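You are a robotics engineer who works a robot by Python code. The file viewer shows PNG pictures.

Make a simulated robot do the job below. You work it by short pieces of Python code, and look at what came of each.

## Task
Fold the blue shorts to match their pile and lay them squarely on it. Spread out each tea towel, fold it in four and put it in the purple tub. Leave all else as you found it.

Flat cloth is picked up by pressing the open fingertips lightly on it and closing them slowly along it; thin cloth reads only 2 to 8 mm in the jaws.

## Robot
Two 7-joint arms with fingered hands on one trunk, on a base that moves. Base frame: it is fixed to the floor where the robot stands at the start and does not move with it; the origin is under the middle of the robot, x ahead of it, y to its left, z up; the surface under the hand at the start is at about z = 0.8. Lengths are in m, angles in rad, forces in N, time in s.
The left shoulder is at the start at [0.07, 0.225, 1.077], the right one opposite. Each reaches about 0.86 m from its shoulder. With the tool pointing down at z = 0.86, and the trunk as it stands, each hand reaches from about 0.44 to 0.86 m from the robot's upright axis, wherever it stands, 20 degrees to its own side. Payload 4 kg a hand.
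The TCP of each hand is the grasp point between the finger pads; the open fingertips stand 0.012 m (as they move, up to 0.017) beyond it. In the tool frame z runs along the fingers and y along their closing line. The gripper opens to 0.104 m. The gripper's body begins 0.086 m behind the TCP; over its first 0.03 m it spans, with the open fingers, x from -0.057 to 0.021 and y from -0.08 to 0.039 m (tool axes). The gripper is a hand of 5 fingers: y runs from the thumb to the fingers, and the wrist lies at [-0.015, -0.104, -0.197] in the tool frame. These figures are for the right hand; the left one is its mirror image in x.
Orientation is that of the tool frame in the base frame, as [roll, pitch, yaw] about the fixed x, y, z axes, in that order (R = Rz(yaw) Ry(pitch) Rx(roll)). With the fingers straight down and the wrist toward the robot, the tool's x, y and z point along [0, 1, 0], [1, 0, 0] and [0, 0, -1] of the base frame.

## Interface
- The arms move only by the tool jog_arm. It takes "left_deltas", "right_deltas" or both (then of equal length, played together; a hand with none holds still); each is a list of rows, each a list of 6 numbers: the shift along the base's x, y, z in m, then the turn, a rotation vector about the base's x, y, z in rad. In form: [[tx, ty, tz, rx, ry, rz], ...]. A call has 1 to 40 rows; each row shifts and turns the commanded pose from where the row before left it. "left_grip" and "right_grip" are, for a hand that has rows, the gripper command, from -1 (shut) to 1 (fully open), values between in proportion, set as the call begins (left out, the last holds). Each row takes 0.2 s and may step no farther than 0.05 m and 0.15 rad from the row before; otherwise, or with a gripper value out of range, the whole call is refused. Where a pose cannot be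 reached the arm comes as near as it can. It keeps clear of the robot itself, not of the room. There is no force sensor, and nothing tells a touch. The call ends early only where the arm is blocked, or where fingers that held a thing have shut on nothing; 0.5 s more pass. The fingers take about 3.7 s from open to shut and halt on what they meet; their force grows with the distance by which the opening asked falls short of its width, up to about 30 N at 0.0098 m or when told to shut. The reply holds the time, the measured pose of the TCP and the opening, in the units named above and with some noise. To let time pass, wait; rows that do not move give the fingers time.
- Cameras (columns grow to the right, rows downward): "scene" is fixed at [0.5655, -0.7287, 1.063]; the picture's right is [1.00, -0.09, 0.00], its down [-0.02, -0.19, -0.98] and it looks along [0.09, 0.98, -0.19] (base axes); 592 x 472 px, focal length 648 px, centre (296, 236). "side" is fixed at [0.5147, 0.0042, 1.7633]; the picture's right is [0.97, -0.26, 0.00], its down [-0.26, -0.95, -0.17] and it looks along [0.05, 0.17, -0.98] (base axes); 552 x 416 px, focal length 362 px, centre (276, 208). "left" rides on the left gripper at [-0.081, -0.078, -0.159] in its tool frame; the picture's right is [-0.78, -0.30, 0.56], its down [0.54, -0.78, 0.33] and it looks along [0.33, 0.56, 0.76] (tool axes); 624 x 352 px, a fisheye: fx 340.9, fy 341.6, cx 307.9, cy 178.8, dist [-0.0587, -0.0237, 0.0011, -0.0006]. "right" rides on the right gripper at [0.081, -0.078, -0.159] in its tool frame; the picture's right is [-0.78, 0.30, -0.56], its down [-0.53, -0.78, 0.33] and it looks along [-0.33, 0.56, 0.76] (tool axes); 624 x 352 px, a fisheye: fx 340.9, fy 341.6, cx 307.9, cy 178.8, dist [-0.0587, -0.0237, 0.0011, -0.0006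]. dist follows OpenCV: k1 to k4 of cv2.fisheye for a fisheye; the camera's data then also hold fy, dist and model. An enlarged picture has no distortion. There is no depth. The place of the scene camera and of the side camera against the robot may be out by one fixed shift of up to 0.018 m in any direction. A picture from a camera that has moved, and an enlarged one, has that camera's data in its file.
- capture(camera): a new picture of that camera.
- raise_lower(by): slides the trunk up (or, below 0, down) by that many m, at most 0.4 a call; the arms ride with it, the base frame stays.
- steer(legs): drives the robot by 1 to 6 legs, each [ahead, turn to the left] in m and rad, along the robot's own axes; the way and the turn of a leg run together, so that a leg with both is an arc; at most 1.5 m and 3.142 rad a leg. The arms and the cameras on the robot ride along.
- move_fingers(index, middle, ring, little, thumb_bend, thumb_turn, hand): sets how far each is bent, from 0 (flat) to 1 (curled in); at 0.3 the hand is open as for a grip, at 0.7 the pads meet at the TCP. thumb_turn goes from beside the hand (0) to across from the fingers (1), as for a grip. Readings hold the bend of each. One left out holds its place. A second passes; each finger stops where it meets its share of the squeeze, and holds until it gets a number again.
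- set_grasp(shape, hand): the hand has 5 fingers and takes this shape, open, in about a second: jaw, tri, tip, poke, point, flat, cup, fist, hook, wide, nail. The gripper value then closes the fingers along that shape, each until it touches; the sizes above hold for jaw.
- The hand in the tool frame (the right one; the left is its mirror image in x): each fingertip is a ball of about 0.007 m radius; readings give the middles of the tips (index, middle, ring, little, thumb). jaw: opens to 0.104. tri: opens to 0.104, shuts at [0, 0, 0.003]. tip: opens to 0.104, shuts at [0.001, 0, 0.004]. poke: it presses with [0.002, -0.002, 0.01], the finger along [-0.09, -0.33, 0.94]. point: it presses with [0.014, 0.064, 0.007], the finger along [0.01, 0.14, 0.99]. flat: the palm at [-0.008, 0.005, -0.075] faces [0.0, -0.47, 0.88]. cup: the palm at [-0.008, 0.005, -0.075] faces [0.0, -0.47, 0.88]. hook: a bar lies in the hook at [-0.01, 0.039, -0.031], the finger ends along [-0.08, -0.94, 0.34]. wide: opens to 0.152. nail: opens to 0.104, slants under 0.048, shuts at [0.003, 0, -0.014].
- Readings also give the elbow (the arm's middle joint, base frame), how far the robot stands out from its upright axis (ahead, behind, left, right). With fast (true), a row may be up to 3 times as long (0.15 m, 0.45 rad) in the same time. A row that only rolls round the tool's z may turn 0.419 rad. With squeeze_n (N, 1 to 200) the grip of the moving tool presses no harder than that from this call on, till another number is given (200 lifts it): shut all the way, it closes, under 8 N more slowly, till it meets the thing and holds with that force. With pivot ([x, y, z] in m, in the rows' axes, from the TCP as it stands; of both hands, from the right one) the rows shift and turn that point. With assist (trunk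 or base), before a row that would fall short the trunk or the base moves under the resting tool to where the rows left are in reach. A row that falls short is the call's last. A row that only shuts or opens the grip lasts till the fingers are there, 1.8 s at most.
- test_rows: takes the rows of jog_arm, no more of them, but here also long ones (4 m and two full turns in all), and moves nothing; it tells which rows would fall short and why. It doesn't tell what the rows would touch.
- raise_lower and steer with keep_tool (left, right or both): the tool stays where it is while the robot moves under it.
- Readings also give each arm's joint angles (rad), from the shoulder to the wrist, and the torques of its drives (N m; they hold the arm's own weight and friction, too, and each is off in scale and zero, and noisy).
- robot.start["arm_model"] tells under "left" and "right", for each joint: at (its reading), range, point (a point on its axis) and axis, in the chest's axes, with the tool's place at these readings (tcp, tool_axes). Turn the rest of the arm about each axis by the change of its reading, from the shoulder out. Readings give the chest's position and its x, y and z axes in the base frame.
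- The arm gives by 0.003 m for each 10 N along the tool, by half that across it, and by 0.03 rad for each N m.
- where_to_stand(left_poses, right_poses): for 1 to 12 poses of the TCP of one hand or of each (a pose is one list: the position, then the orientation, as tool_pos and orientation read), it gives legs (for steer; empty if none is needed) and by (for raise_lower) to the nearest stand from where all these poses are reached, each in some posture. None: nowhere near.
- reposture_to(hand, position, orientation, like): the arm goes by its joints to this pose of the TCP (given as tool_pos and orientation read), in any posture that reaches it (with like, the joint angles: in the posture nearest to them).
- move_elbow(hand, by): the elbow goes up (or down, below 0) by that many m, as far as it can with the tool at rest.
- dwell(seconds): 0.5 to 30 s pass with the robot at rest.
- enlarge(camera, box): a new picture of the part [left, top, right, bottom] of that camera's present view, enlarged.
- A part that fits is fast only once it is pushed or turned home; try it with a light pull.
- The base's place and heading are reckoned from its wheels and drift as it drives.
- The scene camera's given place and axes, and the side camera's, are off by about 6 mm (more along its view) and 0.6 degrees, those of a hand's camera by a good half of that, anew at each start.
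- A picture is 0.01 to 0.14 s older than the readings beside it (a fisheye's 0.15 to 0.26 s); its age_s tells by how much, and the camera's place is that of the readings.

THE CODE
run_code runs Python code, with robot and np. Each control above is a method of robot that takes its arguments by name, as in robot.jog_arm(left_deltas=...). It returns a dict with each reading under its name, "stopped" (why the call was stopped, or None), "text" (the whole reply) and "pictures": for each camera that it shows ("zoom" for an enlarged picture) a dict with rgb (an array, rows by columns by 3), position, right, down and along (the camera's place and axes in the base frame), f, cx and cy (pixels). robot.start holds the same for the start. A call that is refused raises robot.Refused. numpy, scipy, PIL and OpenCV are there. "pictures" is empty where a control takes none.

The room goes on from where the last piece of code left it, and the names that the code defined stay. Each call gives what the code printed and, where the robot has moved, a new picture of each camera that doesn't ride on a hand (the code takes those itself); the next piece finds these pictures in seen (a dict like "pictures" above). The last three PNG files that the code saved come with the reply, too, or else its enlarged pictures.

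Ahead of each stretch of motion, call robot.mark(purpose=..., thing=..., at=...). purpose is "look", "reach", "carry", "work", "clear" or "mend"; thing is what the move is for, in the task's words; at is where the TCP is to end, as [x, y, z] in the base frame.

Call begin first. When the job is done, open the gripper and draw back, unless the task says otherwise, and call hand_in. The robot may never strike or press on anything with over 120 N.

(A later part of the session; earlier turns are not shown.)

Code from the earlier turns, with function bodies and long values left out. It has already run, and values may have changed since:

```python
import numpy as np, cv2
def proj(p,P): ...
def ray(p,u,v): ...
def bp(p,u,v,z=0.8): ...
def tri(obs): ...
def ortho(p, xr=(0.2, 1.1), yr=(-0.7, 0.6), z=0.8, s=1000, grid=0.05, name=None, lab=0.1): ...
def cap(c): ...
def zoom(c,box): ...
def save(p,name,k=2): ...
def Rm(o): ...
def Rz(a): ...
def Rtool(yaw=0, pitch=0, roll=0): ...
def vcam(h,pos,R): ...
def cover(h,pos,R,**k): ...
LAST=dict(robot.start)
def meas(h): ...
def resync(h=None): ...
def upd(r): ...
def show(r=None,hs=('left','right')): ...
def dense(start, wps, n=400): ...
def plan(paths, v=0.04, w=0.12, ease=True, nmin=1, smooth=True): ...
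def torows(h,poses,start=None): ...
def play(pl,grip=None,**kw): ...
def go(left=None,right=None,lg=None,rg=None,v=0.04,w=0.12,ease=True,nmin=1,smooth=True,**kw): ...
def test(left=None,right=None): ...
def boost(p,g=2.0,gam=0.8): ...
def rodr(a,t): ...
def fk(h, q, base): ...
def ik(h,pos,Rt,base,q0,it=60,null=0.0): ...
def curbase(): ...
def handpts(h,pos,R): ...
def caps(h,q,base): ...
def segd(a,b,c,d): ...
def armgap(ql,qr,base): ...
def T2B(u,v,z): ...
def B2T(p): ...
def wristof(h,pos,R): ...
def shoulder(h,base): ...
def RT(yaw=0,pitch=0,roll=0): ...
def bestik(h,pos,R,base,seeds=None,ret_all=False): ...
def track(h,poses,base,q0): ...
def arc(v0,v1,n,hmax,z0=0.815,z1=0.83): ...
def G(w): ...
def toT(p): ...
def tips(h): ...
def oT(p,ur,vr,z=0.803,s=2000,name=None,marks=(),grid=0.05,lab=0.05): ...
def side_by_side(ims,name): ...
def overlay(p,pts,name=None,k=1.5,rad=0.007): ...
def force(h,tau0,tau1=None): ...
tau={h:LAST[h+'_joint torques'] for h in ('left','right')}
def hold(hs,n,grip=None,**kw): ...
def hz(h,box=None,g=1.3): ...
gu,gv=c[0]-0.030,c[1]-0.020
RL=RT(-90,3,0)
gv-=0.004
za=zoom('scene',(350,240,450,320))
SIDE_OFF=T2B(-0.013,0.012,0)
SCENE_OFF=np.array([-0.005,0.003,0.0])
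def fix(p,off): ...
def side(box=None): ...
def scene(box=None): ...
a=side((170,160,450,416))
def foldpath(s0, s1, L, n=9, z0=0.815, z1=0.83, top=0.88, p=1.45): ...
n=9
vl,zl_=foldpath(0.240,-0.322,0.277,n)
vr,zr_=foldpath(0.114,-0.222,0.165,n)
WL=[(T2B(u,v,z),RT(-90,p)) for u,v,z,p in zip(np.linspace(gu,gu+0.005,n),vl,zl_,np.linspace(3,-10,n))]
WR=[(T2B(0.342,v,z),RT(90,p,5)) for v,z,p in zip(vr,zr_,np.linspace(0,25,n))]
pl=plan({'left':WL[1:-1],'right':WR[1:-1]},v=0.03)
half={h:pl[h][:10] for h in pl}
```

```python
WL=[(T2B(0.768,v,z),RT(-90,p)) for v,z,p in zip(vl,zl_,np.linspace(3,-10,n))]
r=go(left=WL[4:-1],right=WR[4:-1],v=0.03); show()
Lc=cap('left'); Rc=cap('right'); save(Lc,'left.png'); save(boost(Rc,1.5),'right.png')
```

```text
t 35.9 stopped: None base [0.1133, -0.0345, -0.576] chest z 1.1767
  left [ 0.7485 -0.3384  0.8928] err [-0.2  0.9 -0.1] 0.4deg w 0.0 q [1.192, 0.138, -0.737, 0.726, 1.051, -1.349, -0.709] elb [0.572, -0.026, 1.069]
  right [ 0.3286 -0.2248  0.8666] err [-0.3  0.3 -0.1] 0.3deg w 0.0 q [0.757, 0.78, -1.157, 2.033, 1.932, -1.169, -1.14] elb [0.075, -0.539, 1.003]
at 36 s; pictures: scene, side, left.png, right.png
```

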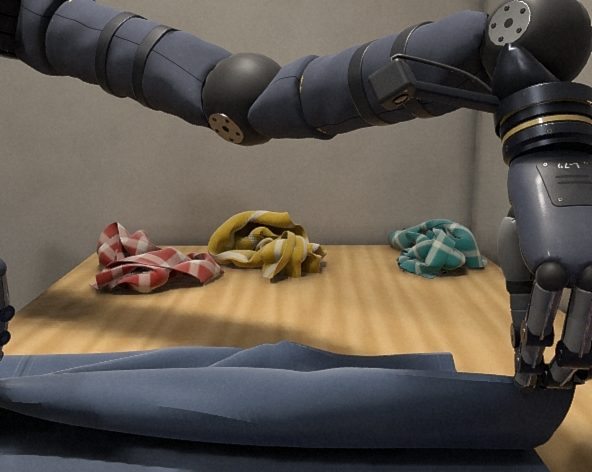

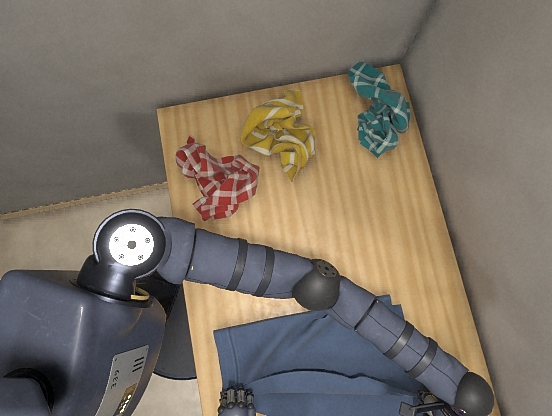

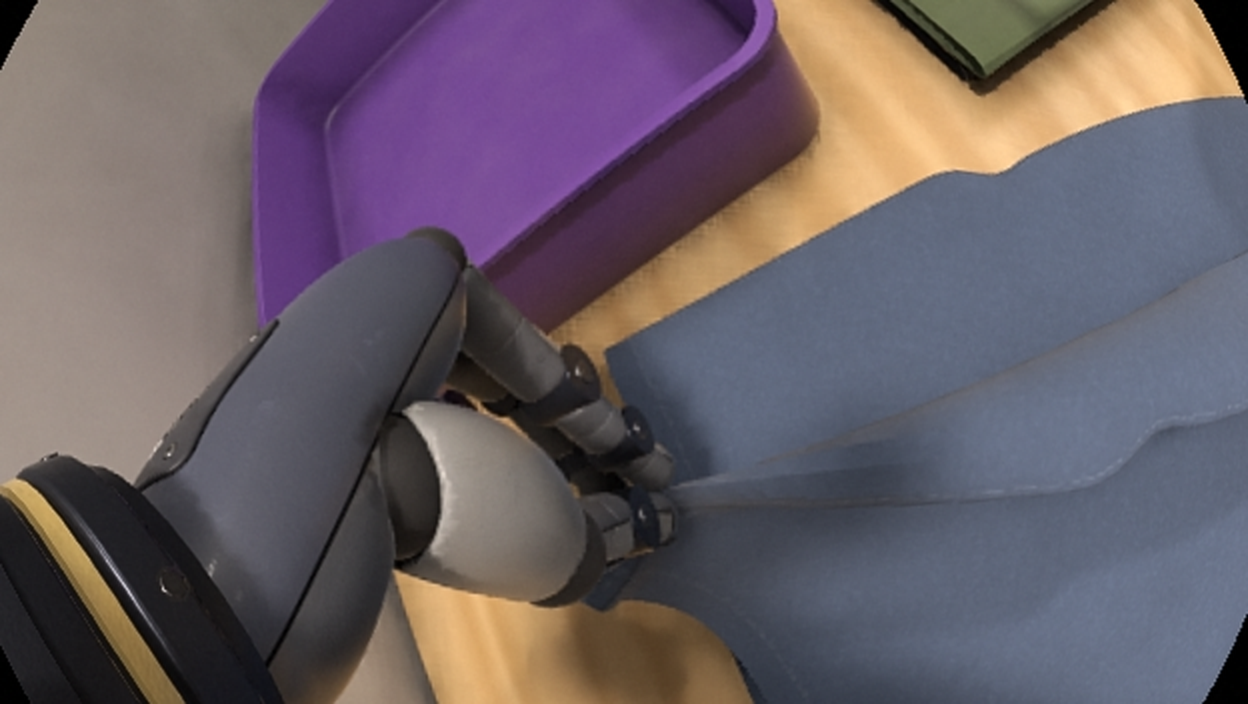

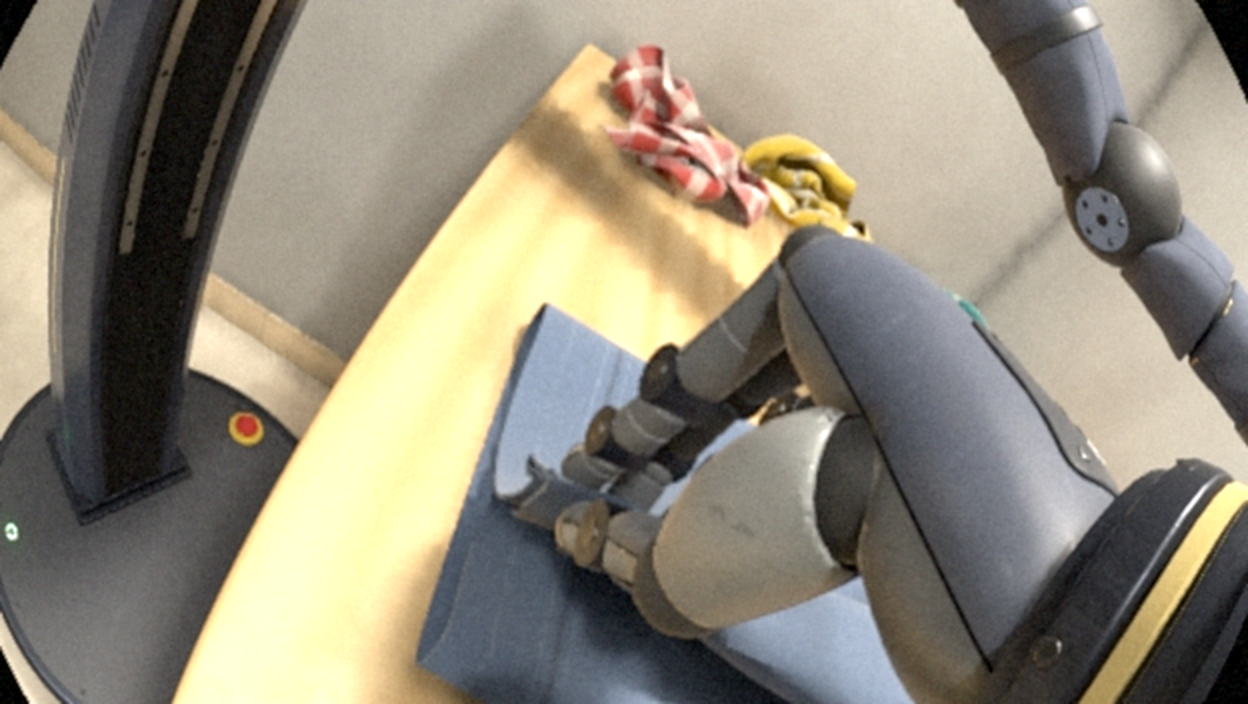

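```python
print('hemR',B2T(bp(Lc,605/2,350/2,0.803)).round(3),'waistR',B2T(bp(Rc,417/2,662/2,0.803)).round(3),'fold corner',B2T(bp(Rc,546/2,304/2,0.808)).round(3))
print('tub rim',B2T(bp(Lc,480/2,272/2,0.88)).round(3),B2T(bp(Lc,700/2,100/2,0.88)).round(3),'pile',B2T(bp(Lc,982/2,72/2,0.825)).round(3))
a=zoom('left',(280,100,624,352)); save(boost(a,1.3),'z1.png',1.5)
a=scene((0,300,592,472)); save(boost(a,1.3),'z2.png',2)
a=side((200,280,480,416)); save(boost(a,1.3),'z3.png',2)
```

```text
hemR [ 0.793 -0.38   0.803] waistR [ 0.32  -0.252  0.803] fold corner [ 0.323 -0.051  0.808]
tub rim [ 0.795 -0.397  0.88 ] [ 0.69  -0.398  0.88 ] pile [ 0.583 -0.375  0.825]
at 36 s; pictures: z1.png, z2.png, z3.png
```

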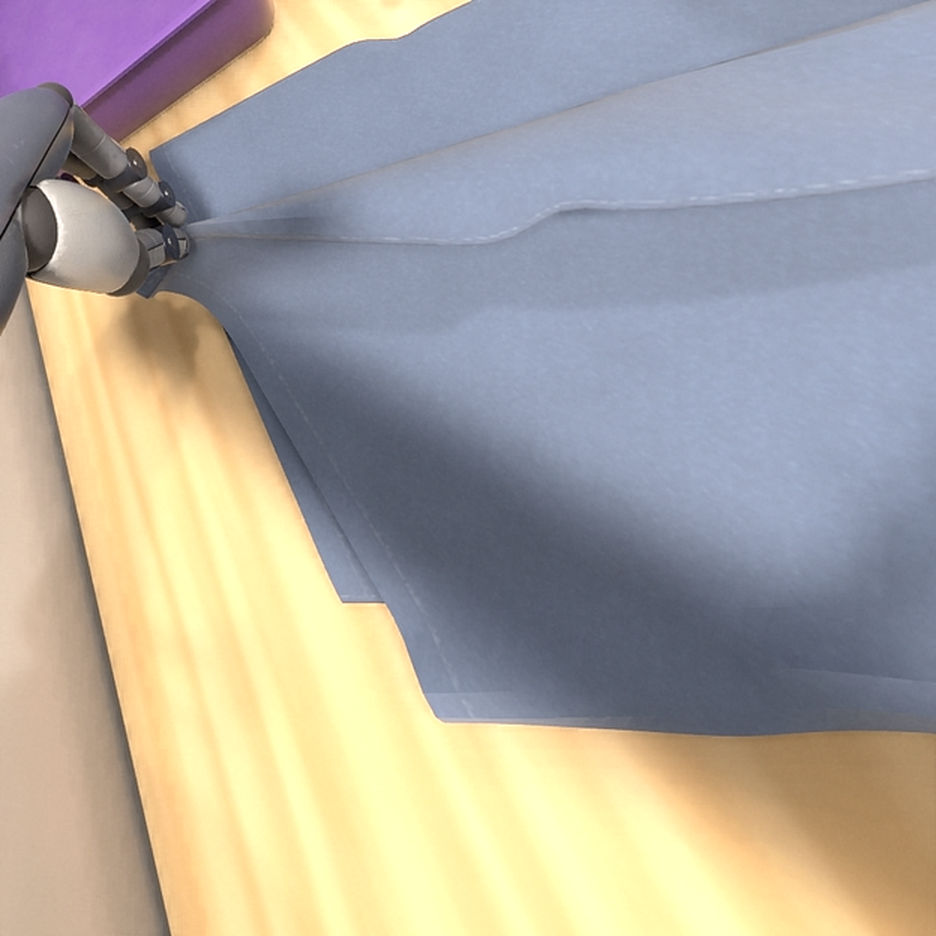

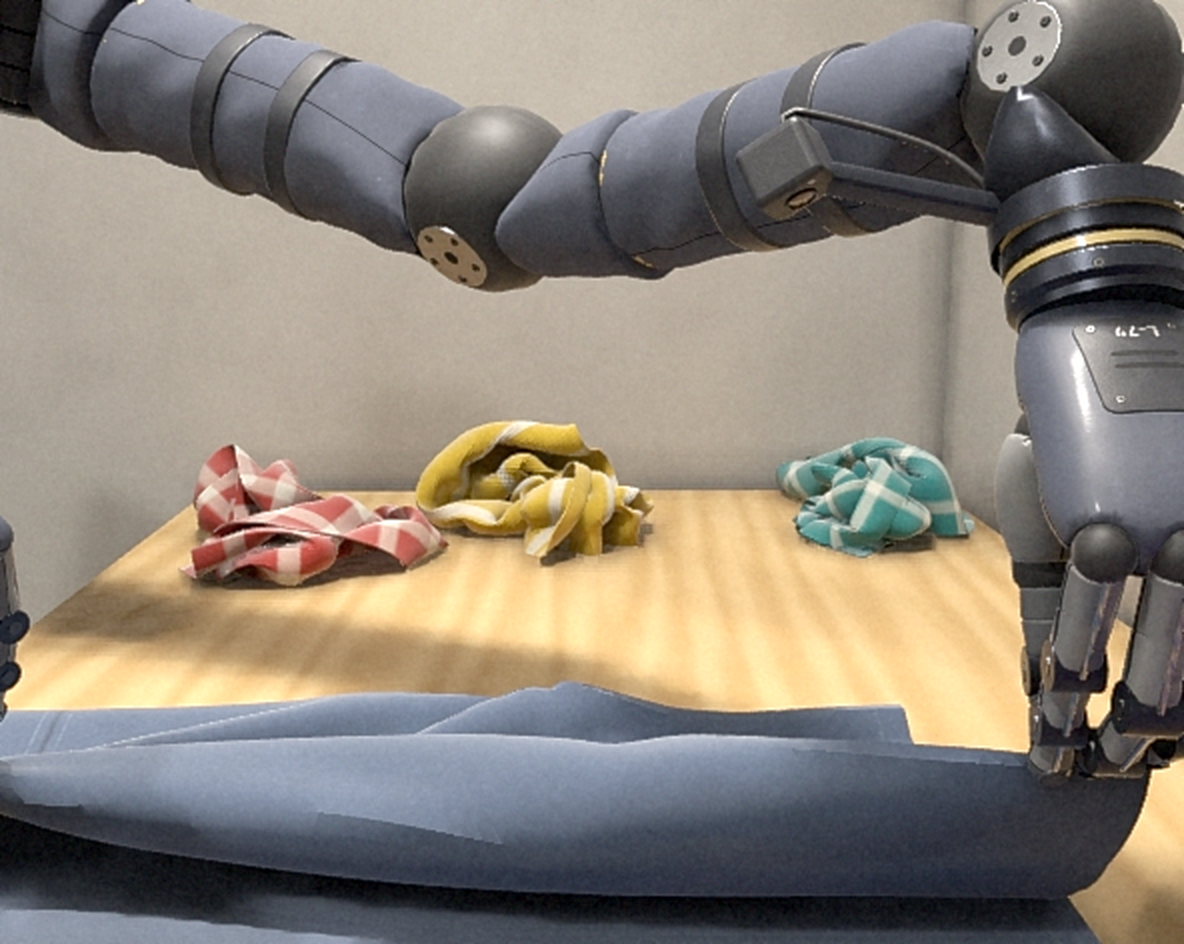

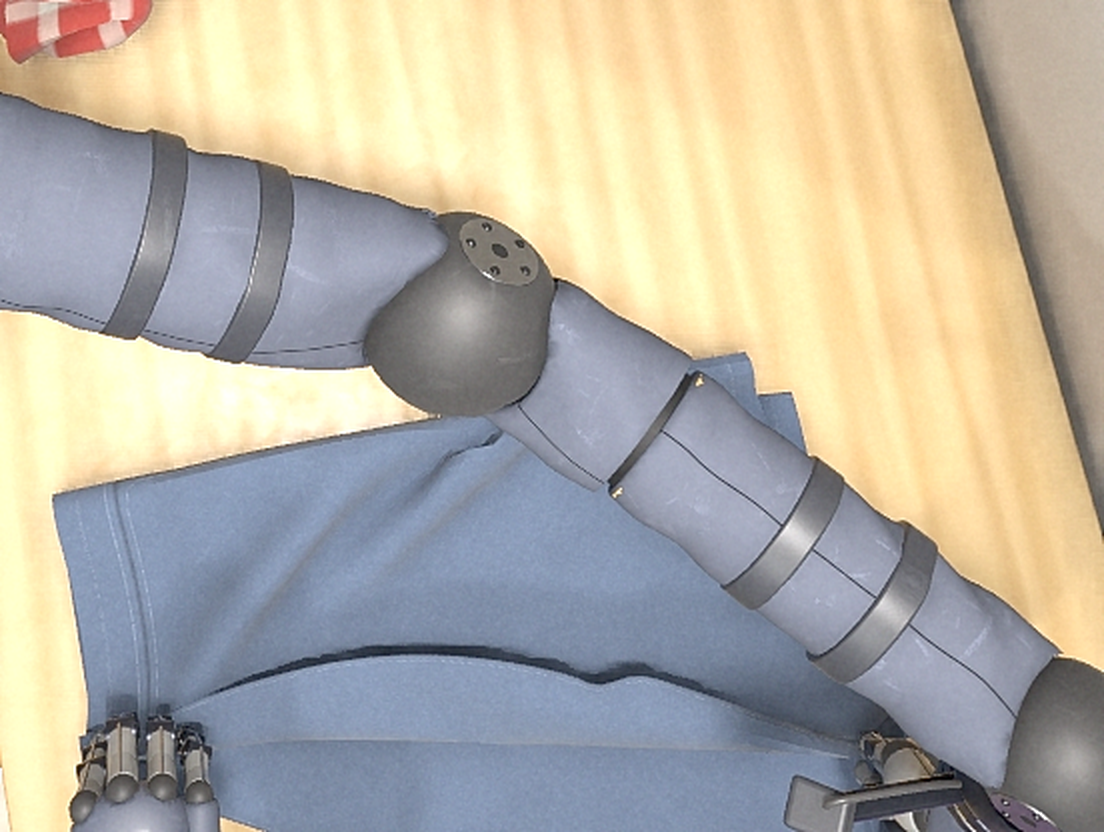

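```python
WL=[(T2B(0.770,-0.322,0.858),RT(-90,-6)),(T2B(0.770,-0.333,0.830),RT(-90,-3))]
WR=[(T2B(0.342,-0.214,0.848),RT(90,30,5)),(T2B(0.342,-0.218,0.832),RT(90,38,5))]
print(test(left=WL,right=WR))
r=go(left=WL,right=WR,v=0.02); show()
a=side((200,280,480,416)); save(boost(a,1.3),'z3.png',2)
Lc=cap('left'); save(Lc,'left.png')
```

```text
every row is in reach
t 38.1 stopped: None base [0.1133, -0.0345, -0.576] chest z 1.1777
  left [ 0.7486 -0.3789  0.8312] err [0.4 0.5 1.2] 0.3deg w 0.0 q [1.227, -0.031, -0.674, 0.302, 1.1, -1.094, -0.976] elb [0.546, -0.075, 1.081]
  right [ 0.328  -0.2381  0.8324] err [-0.1  0.4  0.4] 0.2deg w 0.0 q [0.583, 0.766, -1.089, 1.778, 2.208, -1.253, -1.555] elb [0.051, -0.52, 0.974]
at 38 s; pictures: scene, side, z3.png, left.png
```

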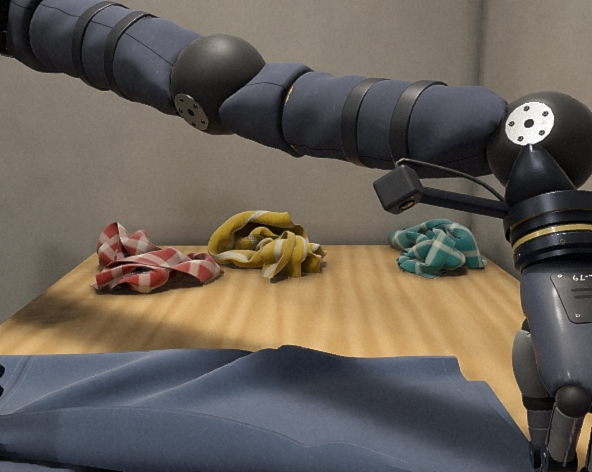

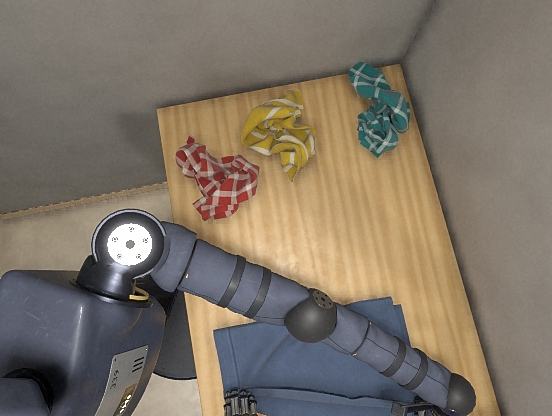

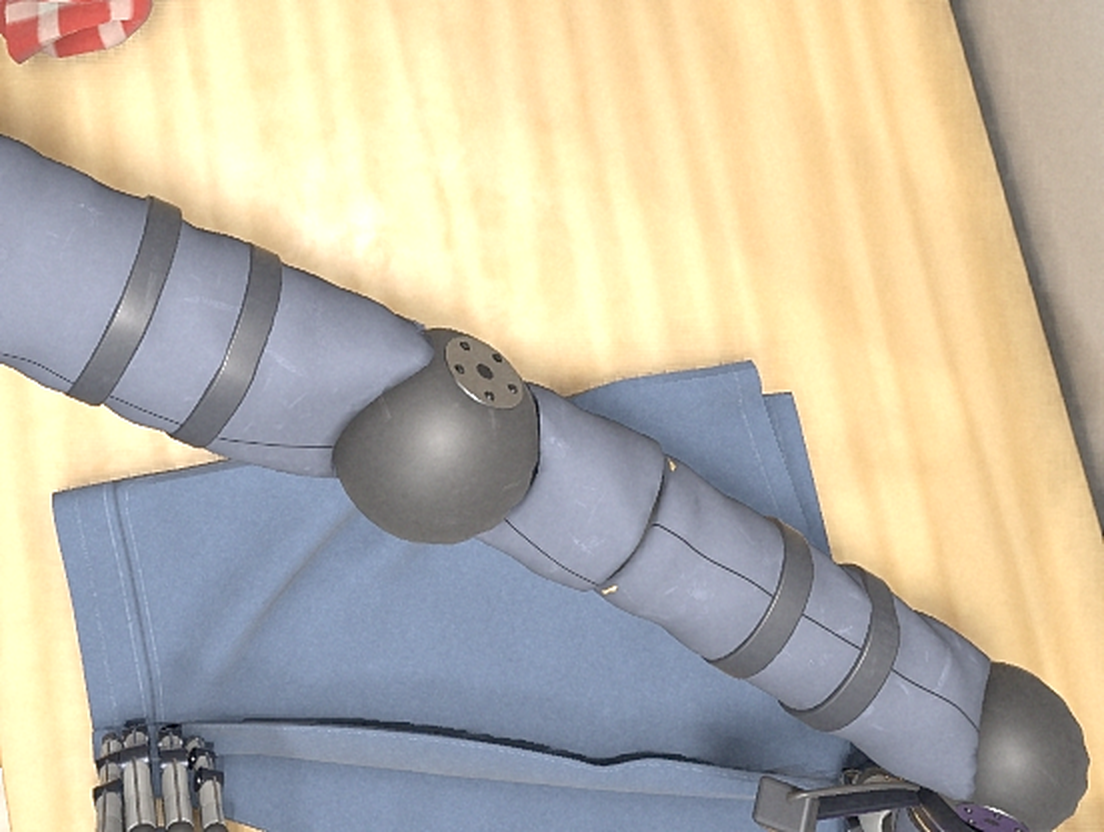

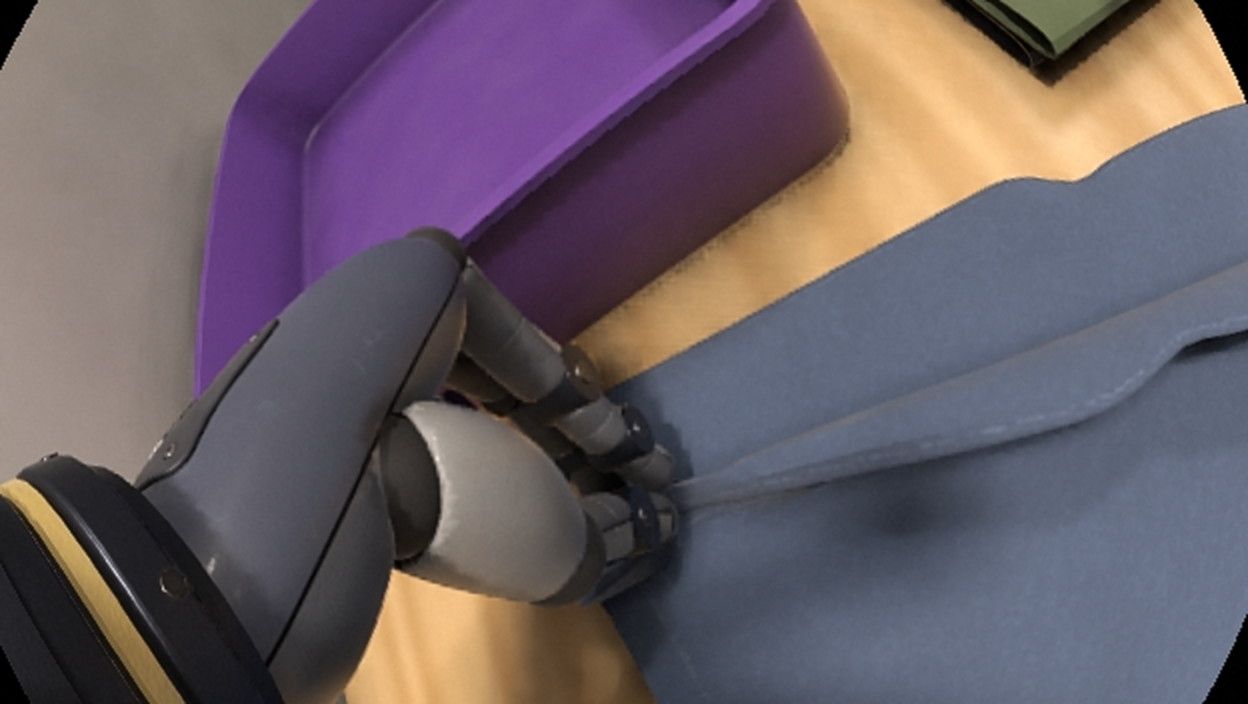

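```python
robot.mark(purpose='clear',thing='blue shorts',at=T2B(0.74,-0.30,0.92).round(3).tolist())
r=hold(('left','right'),1,{'left':G(0.028),'right':G(0.035)}); show()
r=go(left=[(T2B(0.768,-0.331,0.87),RT(-90,0)),(T2B(0.74,-0.28,0.93),RT(-80,0))],right=[(T2B(0.342,-0.228,0.865),RT(90,30,5)),(T2B(0.342,-0.235,0.92),RT(85,10,5))],v=0.025); show()
Lc=cap('left'); Rc=cap('right'); save(Lc,'left.png'); save(boost(Rc,1.3),'right.png')
```

```text
t 39.6 stopped: None base [0.1133, -0.0345, -0.576] chest z 1.1777
  left [ 0.7483 -0.3791  0.8308] err [0.1 0.3 0.8] 0.4deg w 0.0292 q [1.25, -0.051, -0.663, 0.241, 1.11, -1.087, -1.005] elb [0.544, -0.081, 1.089]
  right [ 0.3278 -0.2382  0.8323] err [-0.3  0.3  0.3] 0.2deg w 0.0374 q [0.583, 0.766, -1.089, 1.778, 2.208, -1.253, -1.553] elb [0.051, -0.52, 0.974]
t 41.5 stopped: None base [0.1133, -0.0345, -0.576] chest z 1.1765
  left [ 0.7214 -0.3243  0.9309] err [-0.1  0.4  0.9] 0.4deg w 0.0292 q [1.056, 0.328, -0.73, 1.216, 1.051, -1.314, -0.323] elb [0.582, 0.04, 1.033]
  right [ 0.3266 -0.2554  0.9196] err [-0.4  0.  -0.4] 0.2deg w 0.037 q [0.953, 0.852, -1.15, 2.187, 1.852, -1.213, -0.827] elb [0.08, -0.563, 1.049]
at 41 s; pictures: scene, side, left.png, right.png
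```

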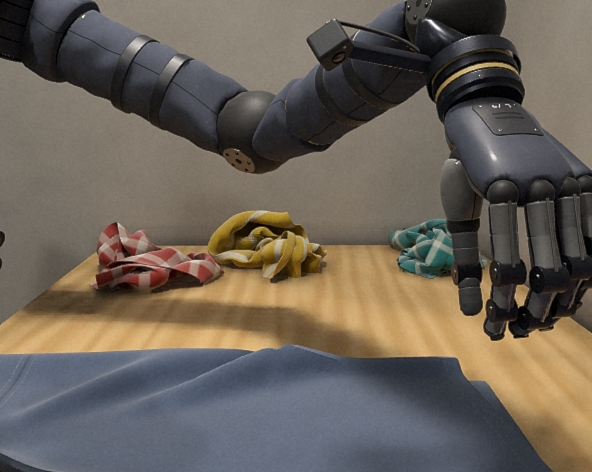

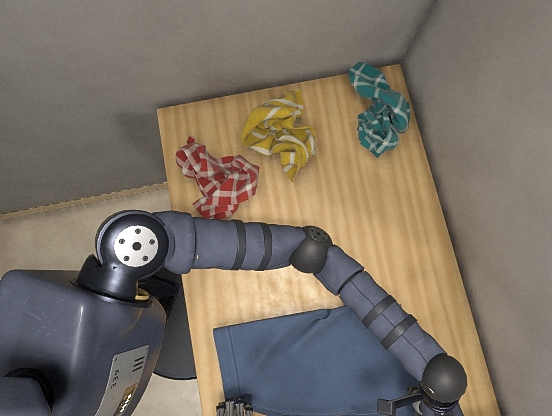

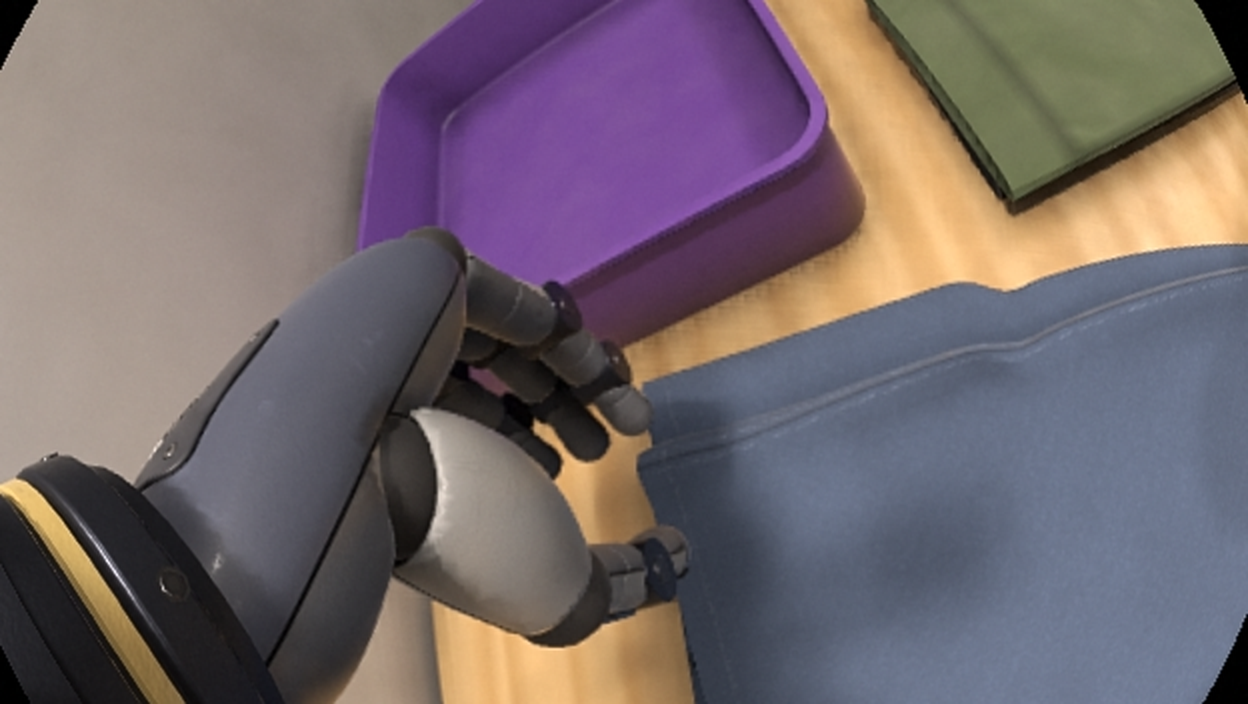

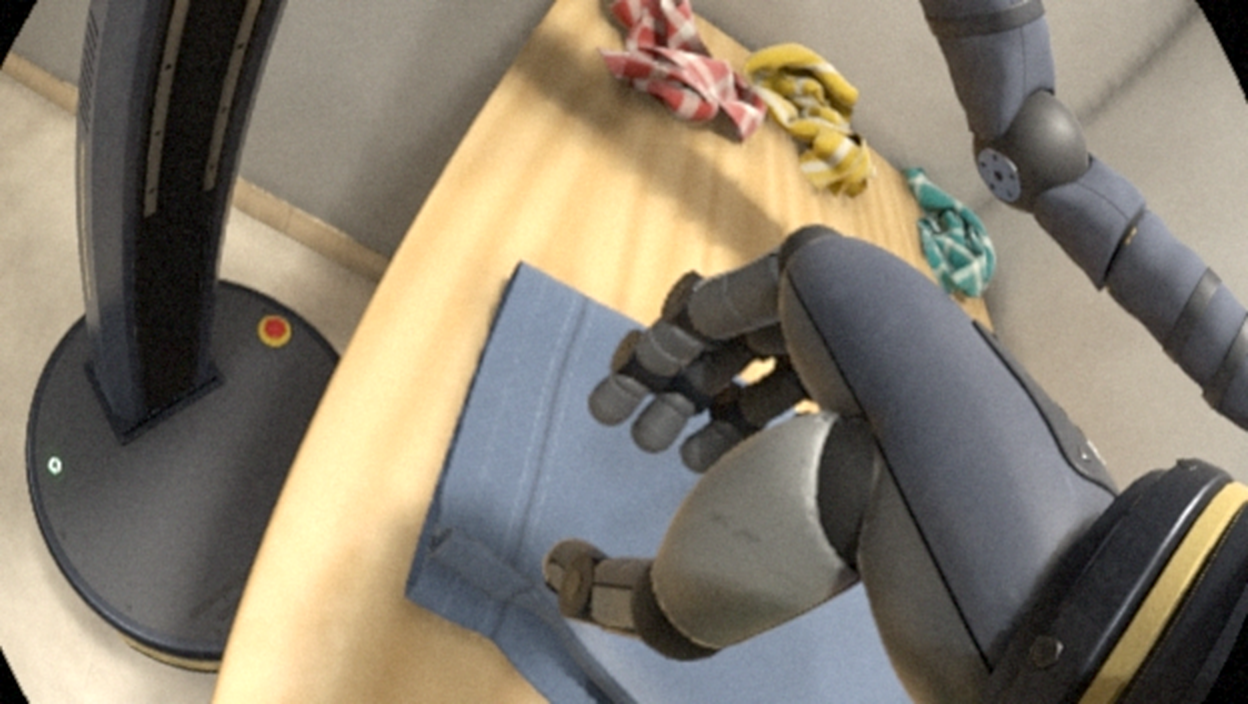

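```python
a=zoom('left',(300,130,470,300)); save(boost(a,1.4),'z1.png',1.5); ZL=a
b=zoom('right',(180,210,330,352)); save(boost(b,2.0),'z2.png',1.5); ZR=b
s1=side((200,280,480,416))
side_by_side([oT(boost(zoom('left',(290,60,624,352)),1.3),(0.28,0.85),(-0.45,0.0),s=1200,z=0.808),oT(boost(s1,1.3),(0.28,0.85),(-0.45,0.0),s=1200,z=0.808)],'z3.png')
```

```text
at 41 s; pictures: z1.png, z2.png, z3.png
```

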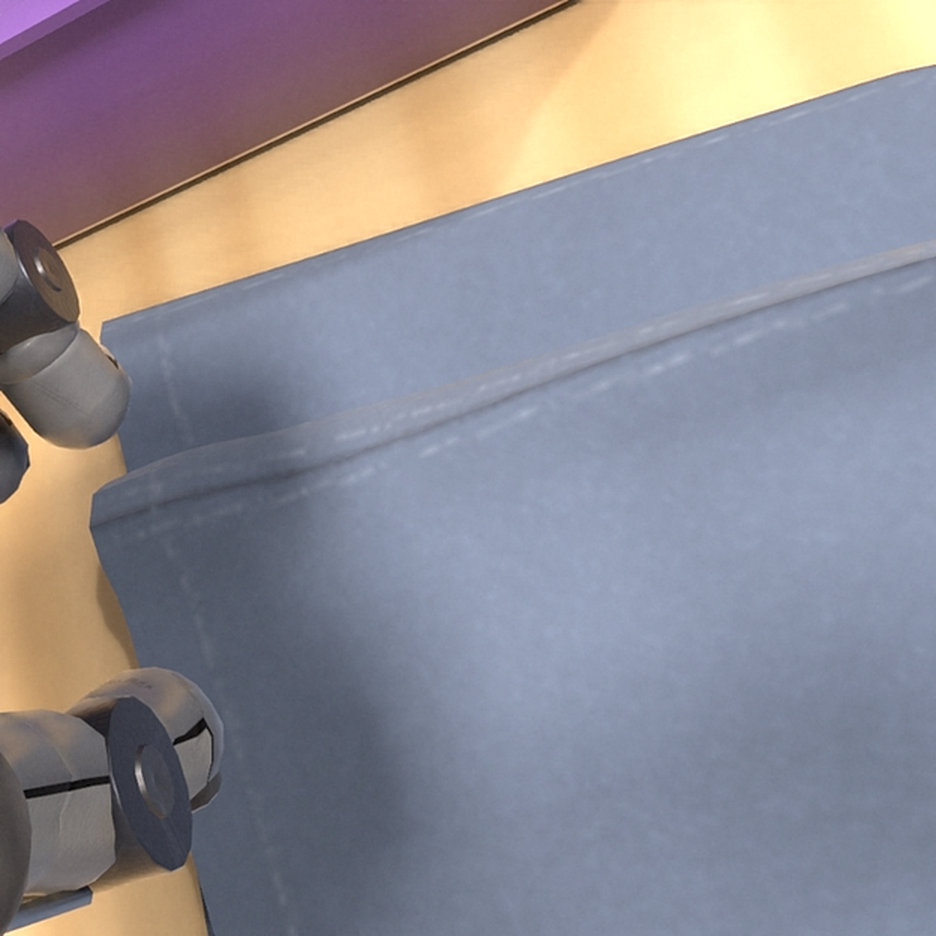

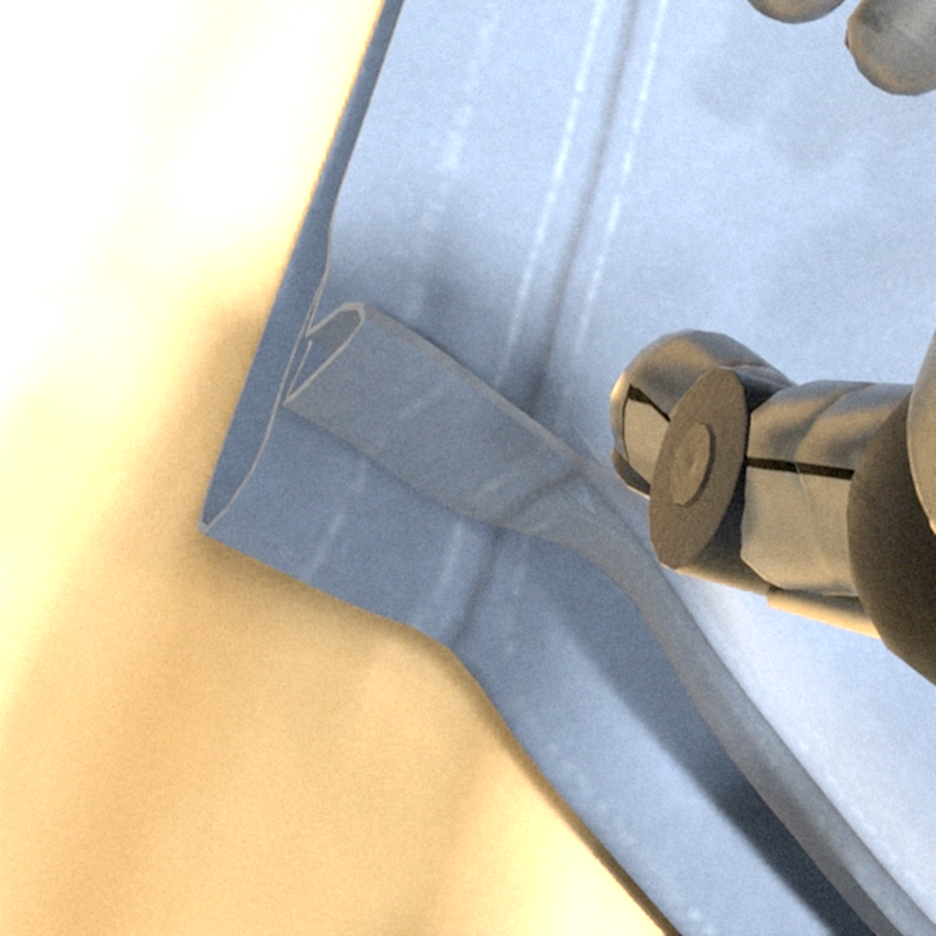

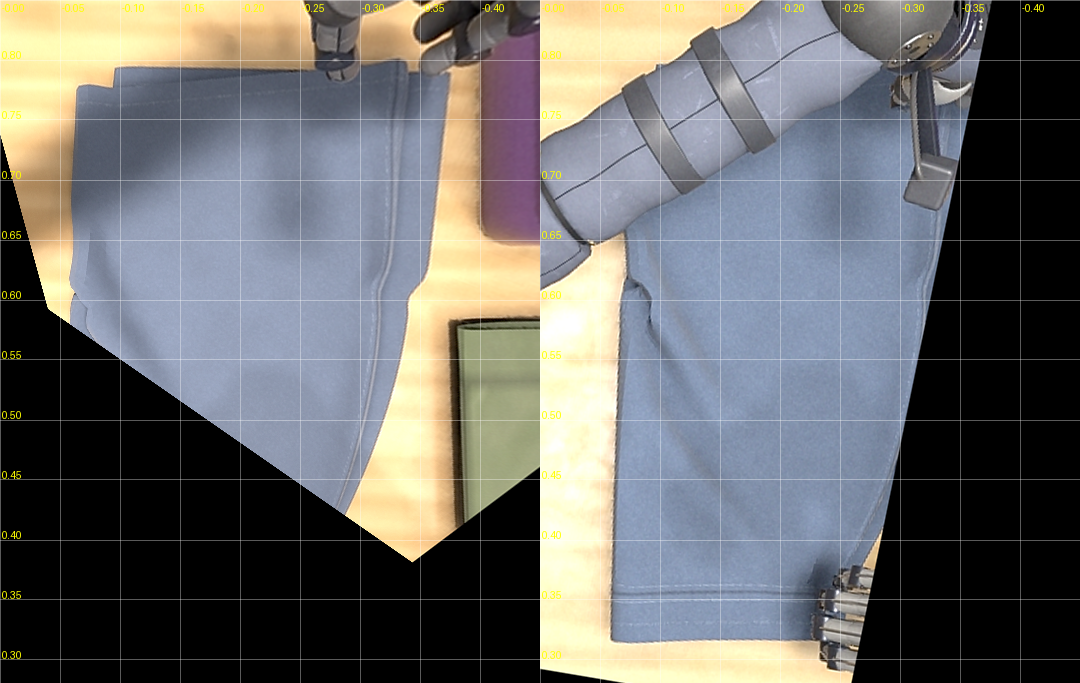

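```python
robot.mark(purpose='work',thing='blue shorts',at=T2B(0.745,-0.305,0.816).round(3).tolist())
RLs=RT(-85,0); RRs=RT(90,-12,4)
r=go(left=[(T2B(0.742,-0.272,0.85),RLs),(T2B(0.742,-0.272,0.817),RLs)],right=[(T2B(0.335,-0.218,0.86),RRs),(T2B(0.335,-0.218,0.825),RRs)],v=0.025); show()
r=go(left=[(T2B(0.747,-0.305,0.817),RLs)],right=[(T2B(0.335,-0.268,0.823),RRs)],v=0.012); show()
a=zoom('left',(290,60,624,352)); b=zoom('right',(200,160,380,340)); s1=side((200,280,480,416))
side_by_side([oT(boost(a,1.3),(0.28,0.85),(-0.45,0.0),s=1200,z=0.808),oT(boost(s1,1.3),(0.28,0.85),(-0.45,0.0),s=1200,z=0.808)],'z3.png'); save(boost(b,2),'z2.png',1.2)
```

```text
t 43.1 stopped: None base [0.1133, -0.0345, -0.576] chest z 1.1765
  left [ 0.7239 -0.3169  0.8178] err [-0.1 -0.1  0.8] 0.3deg w 0.0292 q [0.922, 0.295, -0.742, 1.045, 1.08, -1.138, -0.592] elb [0.56, 0.042, 0.995]
  right [ 0.3208 -0.2378  0.8252] err [-0.3  0.2  0.2] 0.3deg w 0.0368 q [0.974, 0.634, -1.436, 2.189, 1.339, -1.323, -0.585] elb [0.143, -0.536, 1.023]
t 45.2 stopped: None base [0.1133, -0.0345, -0.576] chest z 1.1765
  left [ 0.727  -0.3495  0.8175] err [0.  0.5 0.5] 0.3deg w 0.0292 q [0.988, 0.194, -0.752, 0.878, 1.072, -1.103, -0.635] elb [0.557, 0.006, 1.009]
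  right [ 0.3176 -0.2874  0.8239] err [-0.4  0.6  0.9] 0.4deg w 0.0372 q [0.979, 0.766, -1.4, 2.161, 1.422, -1.311, -0.749] elb [0.107, -0.554, 1.039]
at 45 s; pictures: scene, side, z3.png, z2.png
```

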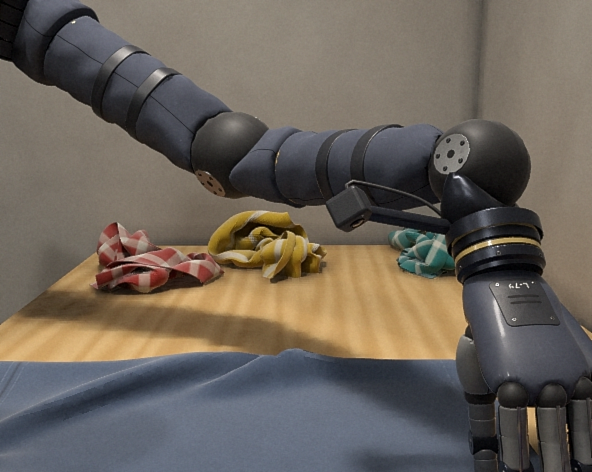

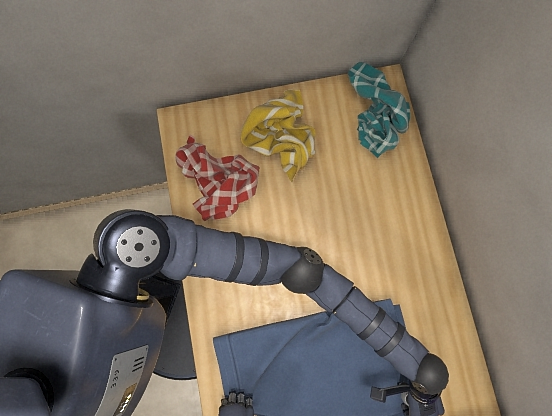

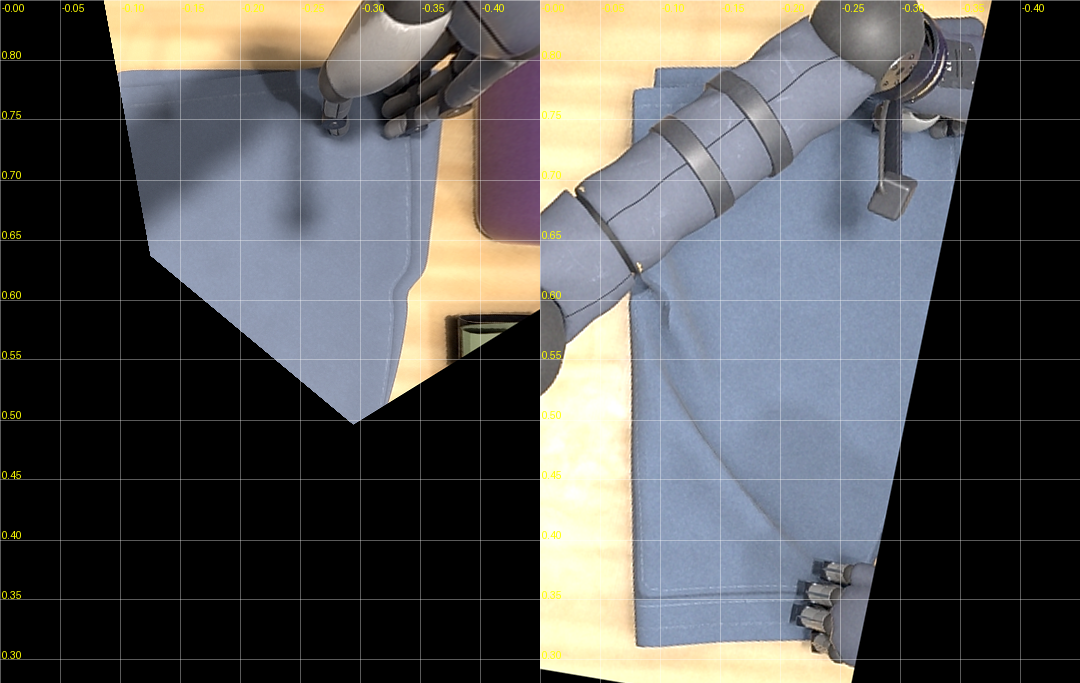

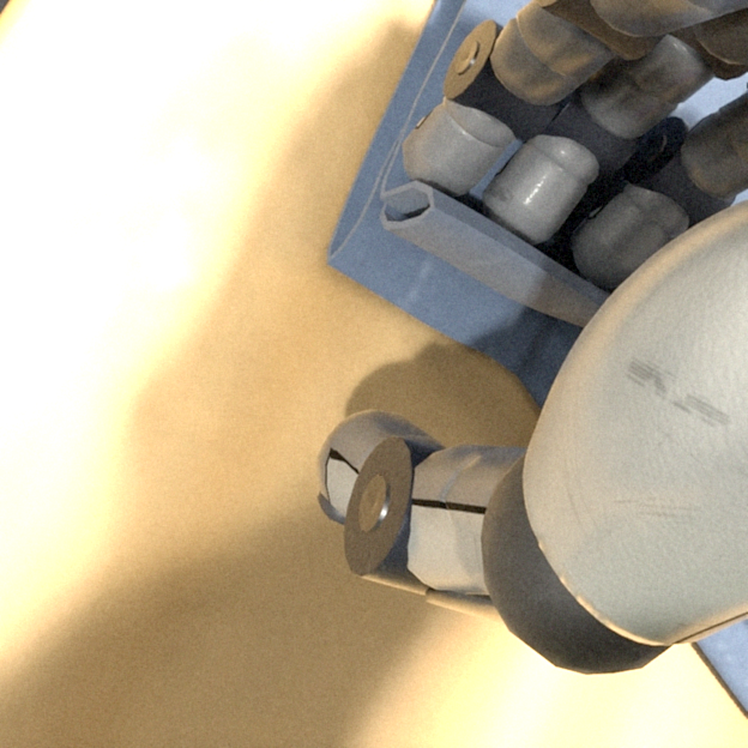

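```python
r=go(left=[(T2B(0.749,-0.309,0.8155),RLs),(T2B(0.757,-0.326,0.8155),RLs)],right=[(T2B(0.335,-0.269,0.84),RRs),(T2B(0.34,-0.272,0.875),RRs)],v=0.014); show()
r=go(left=[(T2B(0.757,-0.324,0.85),RLs),(T2B(0.755,-0.20,0.92),RT(-55))],right=[(T2B(0.36,-0.29,0.90),RT(85,-5,3)),(T2B(0.47,-0.36,0.95),RT(50))],lg=G(0.055),rg=G(0.055),v=0.04); show()
a=cap('left'); b=cap('right'); s1=side((200,280,480,416))
side_by_side([oT(boost(a,1.3),(0.28,0.85),(-0.45,0.0),s=1100,z=0.808),oT(boost(b,1.3),(0.28,0.85),(-0.45,0.0),s=1100,z=0.808),oT(boost(s1,1.3),(0.28,0.85),(-0.45,0.0),s=1100,z=0.808)],'z3.png')
```

```text
t 46.7 stopped: None base [0.1133, -0.0345, -0.576] chest z 1.1769
  left [ 0.7354 -0.3707  0.8164] err [-0.3  0.9  0.9] 0.3deg w 0.0288 q [1.058, 0.108, -0.744, 0.686, 1.087, -1.065, -0.719] elb [0.552, -0.026, 1.028]
  right [ 0.3226 -0.2921  0.8751] err [-0.2  0.1  0.1] 0.4deg w 0.037 q [1.082, 0.77, -1.342, 2.204, 1.545, -1.379, -0.7] elb [0.117, -0.562, 1.063]
t 48.9 stopped: None base [0.1133, -0.0345, -0.576] chest z 1.1764
  left [ 0.7412 -0.2449  0.9198] err [-0.2  0.8 -0.2] 0.1deg w 0.0544 q [0.901, 0.531, -0.691, 1.541, 0.826, -1.33, 0.168] elb [0.578, 0.117, 1.008]
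  right [ 0.4471 -0.3881  0.9501] err [-0.  -0.1  0.1] 0.1deg w 0.0532 q [1.166, 0.855, -1.147, 1.915, 1.621, -1.169, -0.438] elb [0.098, -0.576, 1.093]
at 49 s; pictures: scene, side, z3.png
```

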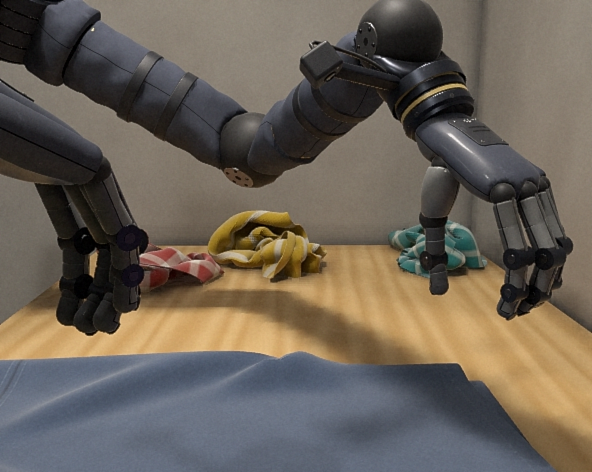

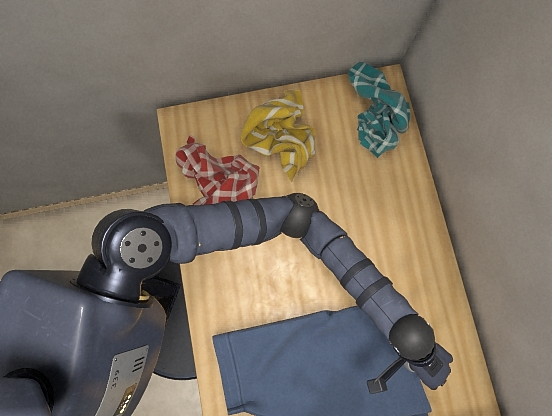

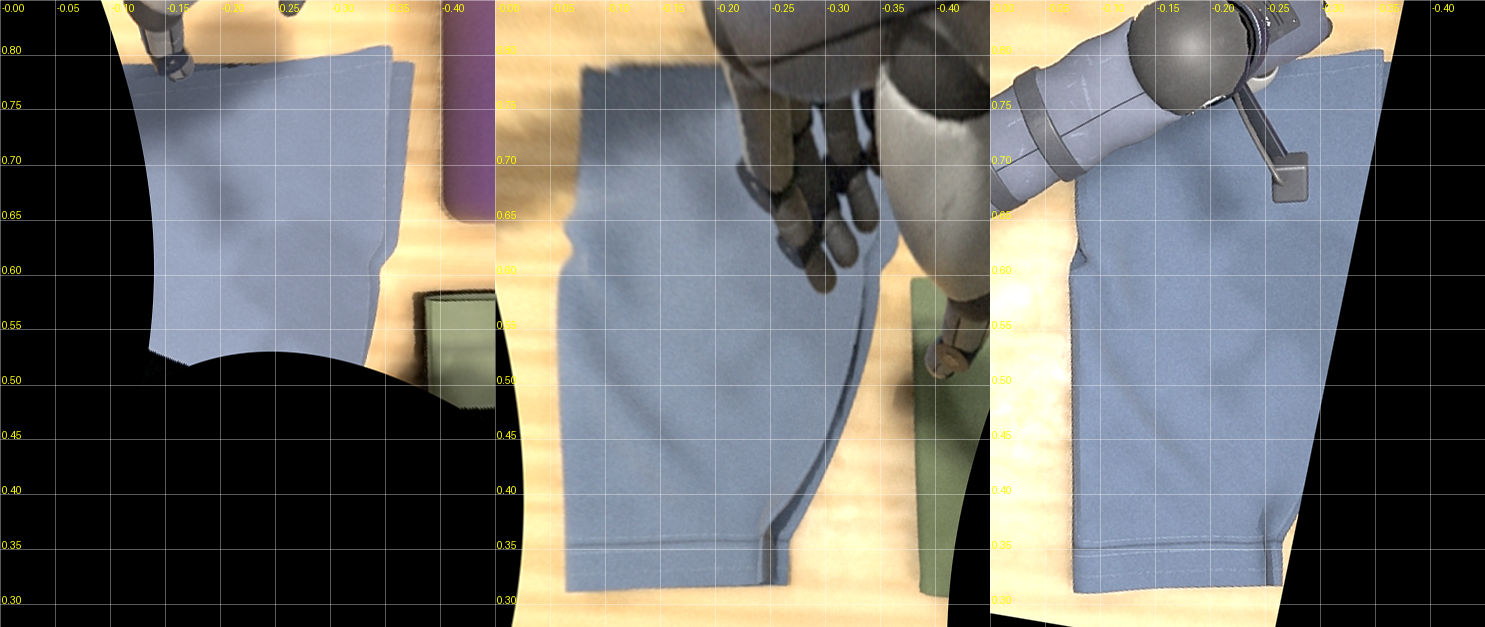

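```python
RL=RT(-15,-2); RR=RT(15,-2)
gl=(0.769,-0.128); gr=(0.780,-0.326)
robot.mark(purpose='reach',thing='blue shorts',at=T2B(*gr,0.812).round(3).tolist())
r=upd(robot.steer(legs=[[0,0.15]])); resync(); print(curbase())
wl=[(T2B(*gl,0.845),RL)]; wr=[(T2B(*gr,0.845),RR)]
pl=plan({'left':[(T2B(0.77,-0.115,0.885),RT(-22))]+wl,'right':[(T2B(0.70,-0.335,0.91),RT(22))]+wr},v=0.04)
t=robot.test_rows(left_deltas=torows('left',pl['left']),right_deltas=torows('right',pl['right']))['text']; print(t[:300])
if t.startswith('every'):
    r=play(pl,{'left':G(0.052),'right':G(0.052)}); show()
    Lc=cap('left'); Rc=cap('right')
    side_by_side([oT(boost(Lc,1.3),(0.65,0.9),(-0.26,-0.01),marks=[B2T(t) for t in tips('left')],s=2400,z=0.807),oT(boost(Rc,1.3),(0.65,0.9),(-0.45,-0.2),marks=[B2T(t) for t in tips('right')],s=2400,z=0.807)],'z1.png')
```

```text
(0.1125, -0.0337, np.float64(-24.53784178211893), 1.1764)
every row is in reach
left fingertips at the last pose, as now bent (base frame): [[0.79, -0.191, 0.84], [0.796, -0.175, 0.84], [0.802, -0.16, 0.843], [0.809, -0.146, 0.856], [0.727, -0.163, 0.843]]
right fingertips at the last pose, as now bent (base frame): [[0.791, -0.36, 0.84], [0.794, -0.376, 0
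t 52.8 stopped: None base [0.115, -0.033, -0.432] chest z 1.1773
  left [ 0.7601 -0.1739  0.8446] err [ 0.3  0.8 -0.4] 0.1deg w 0.0516 q [0.81, 0.354, -0.766, 1.463, 0.354, -1.419, 0.764] elb [0.528, 0.136, 0.971]
  right [ 0.759  -0.3719  0.8455] err [0.4 1.1 0.5] 0.2deg w 0.0522 q [1.236, 0.136, -1.229, 0.712, 1.21, -0.894, -0.127] elb [0.357, -0.421, 1.075]
at 53 s; pictures: scene, side, z1.png
```

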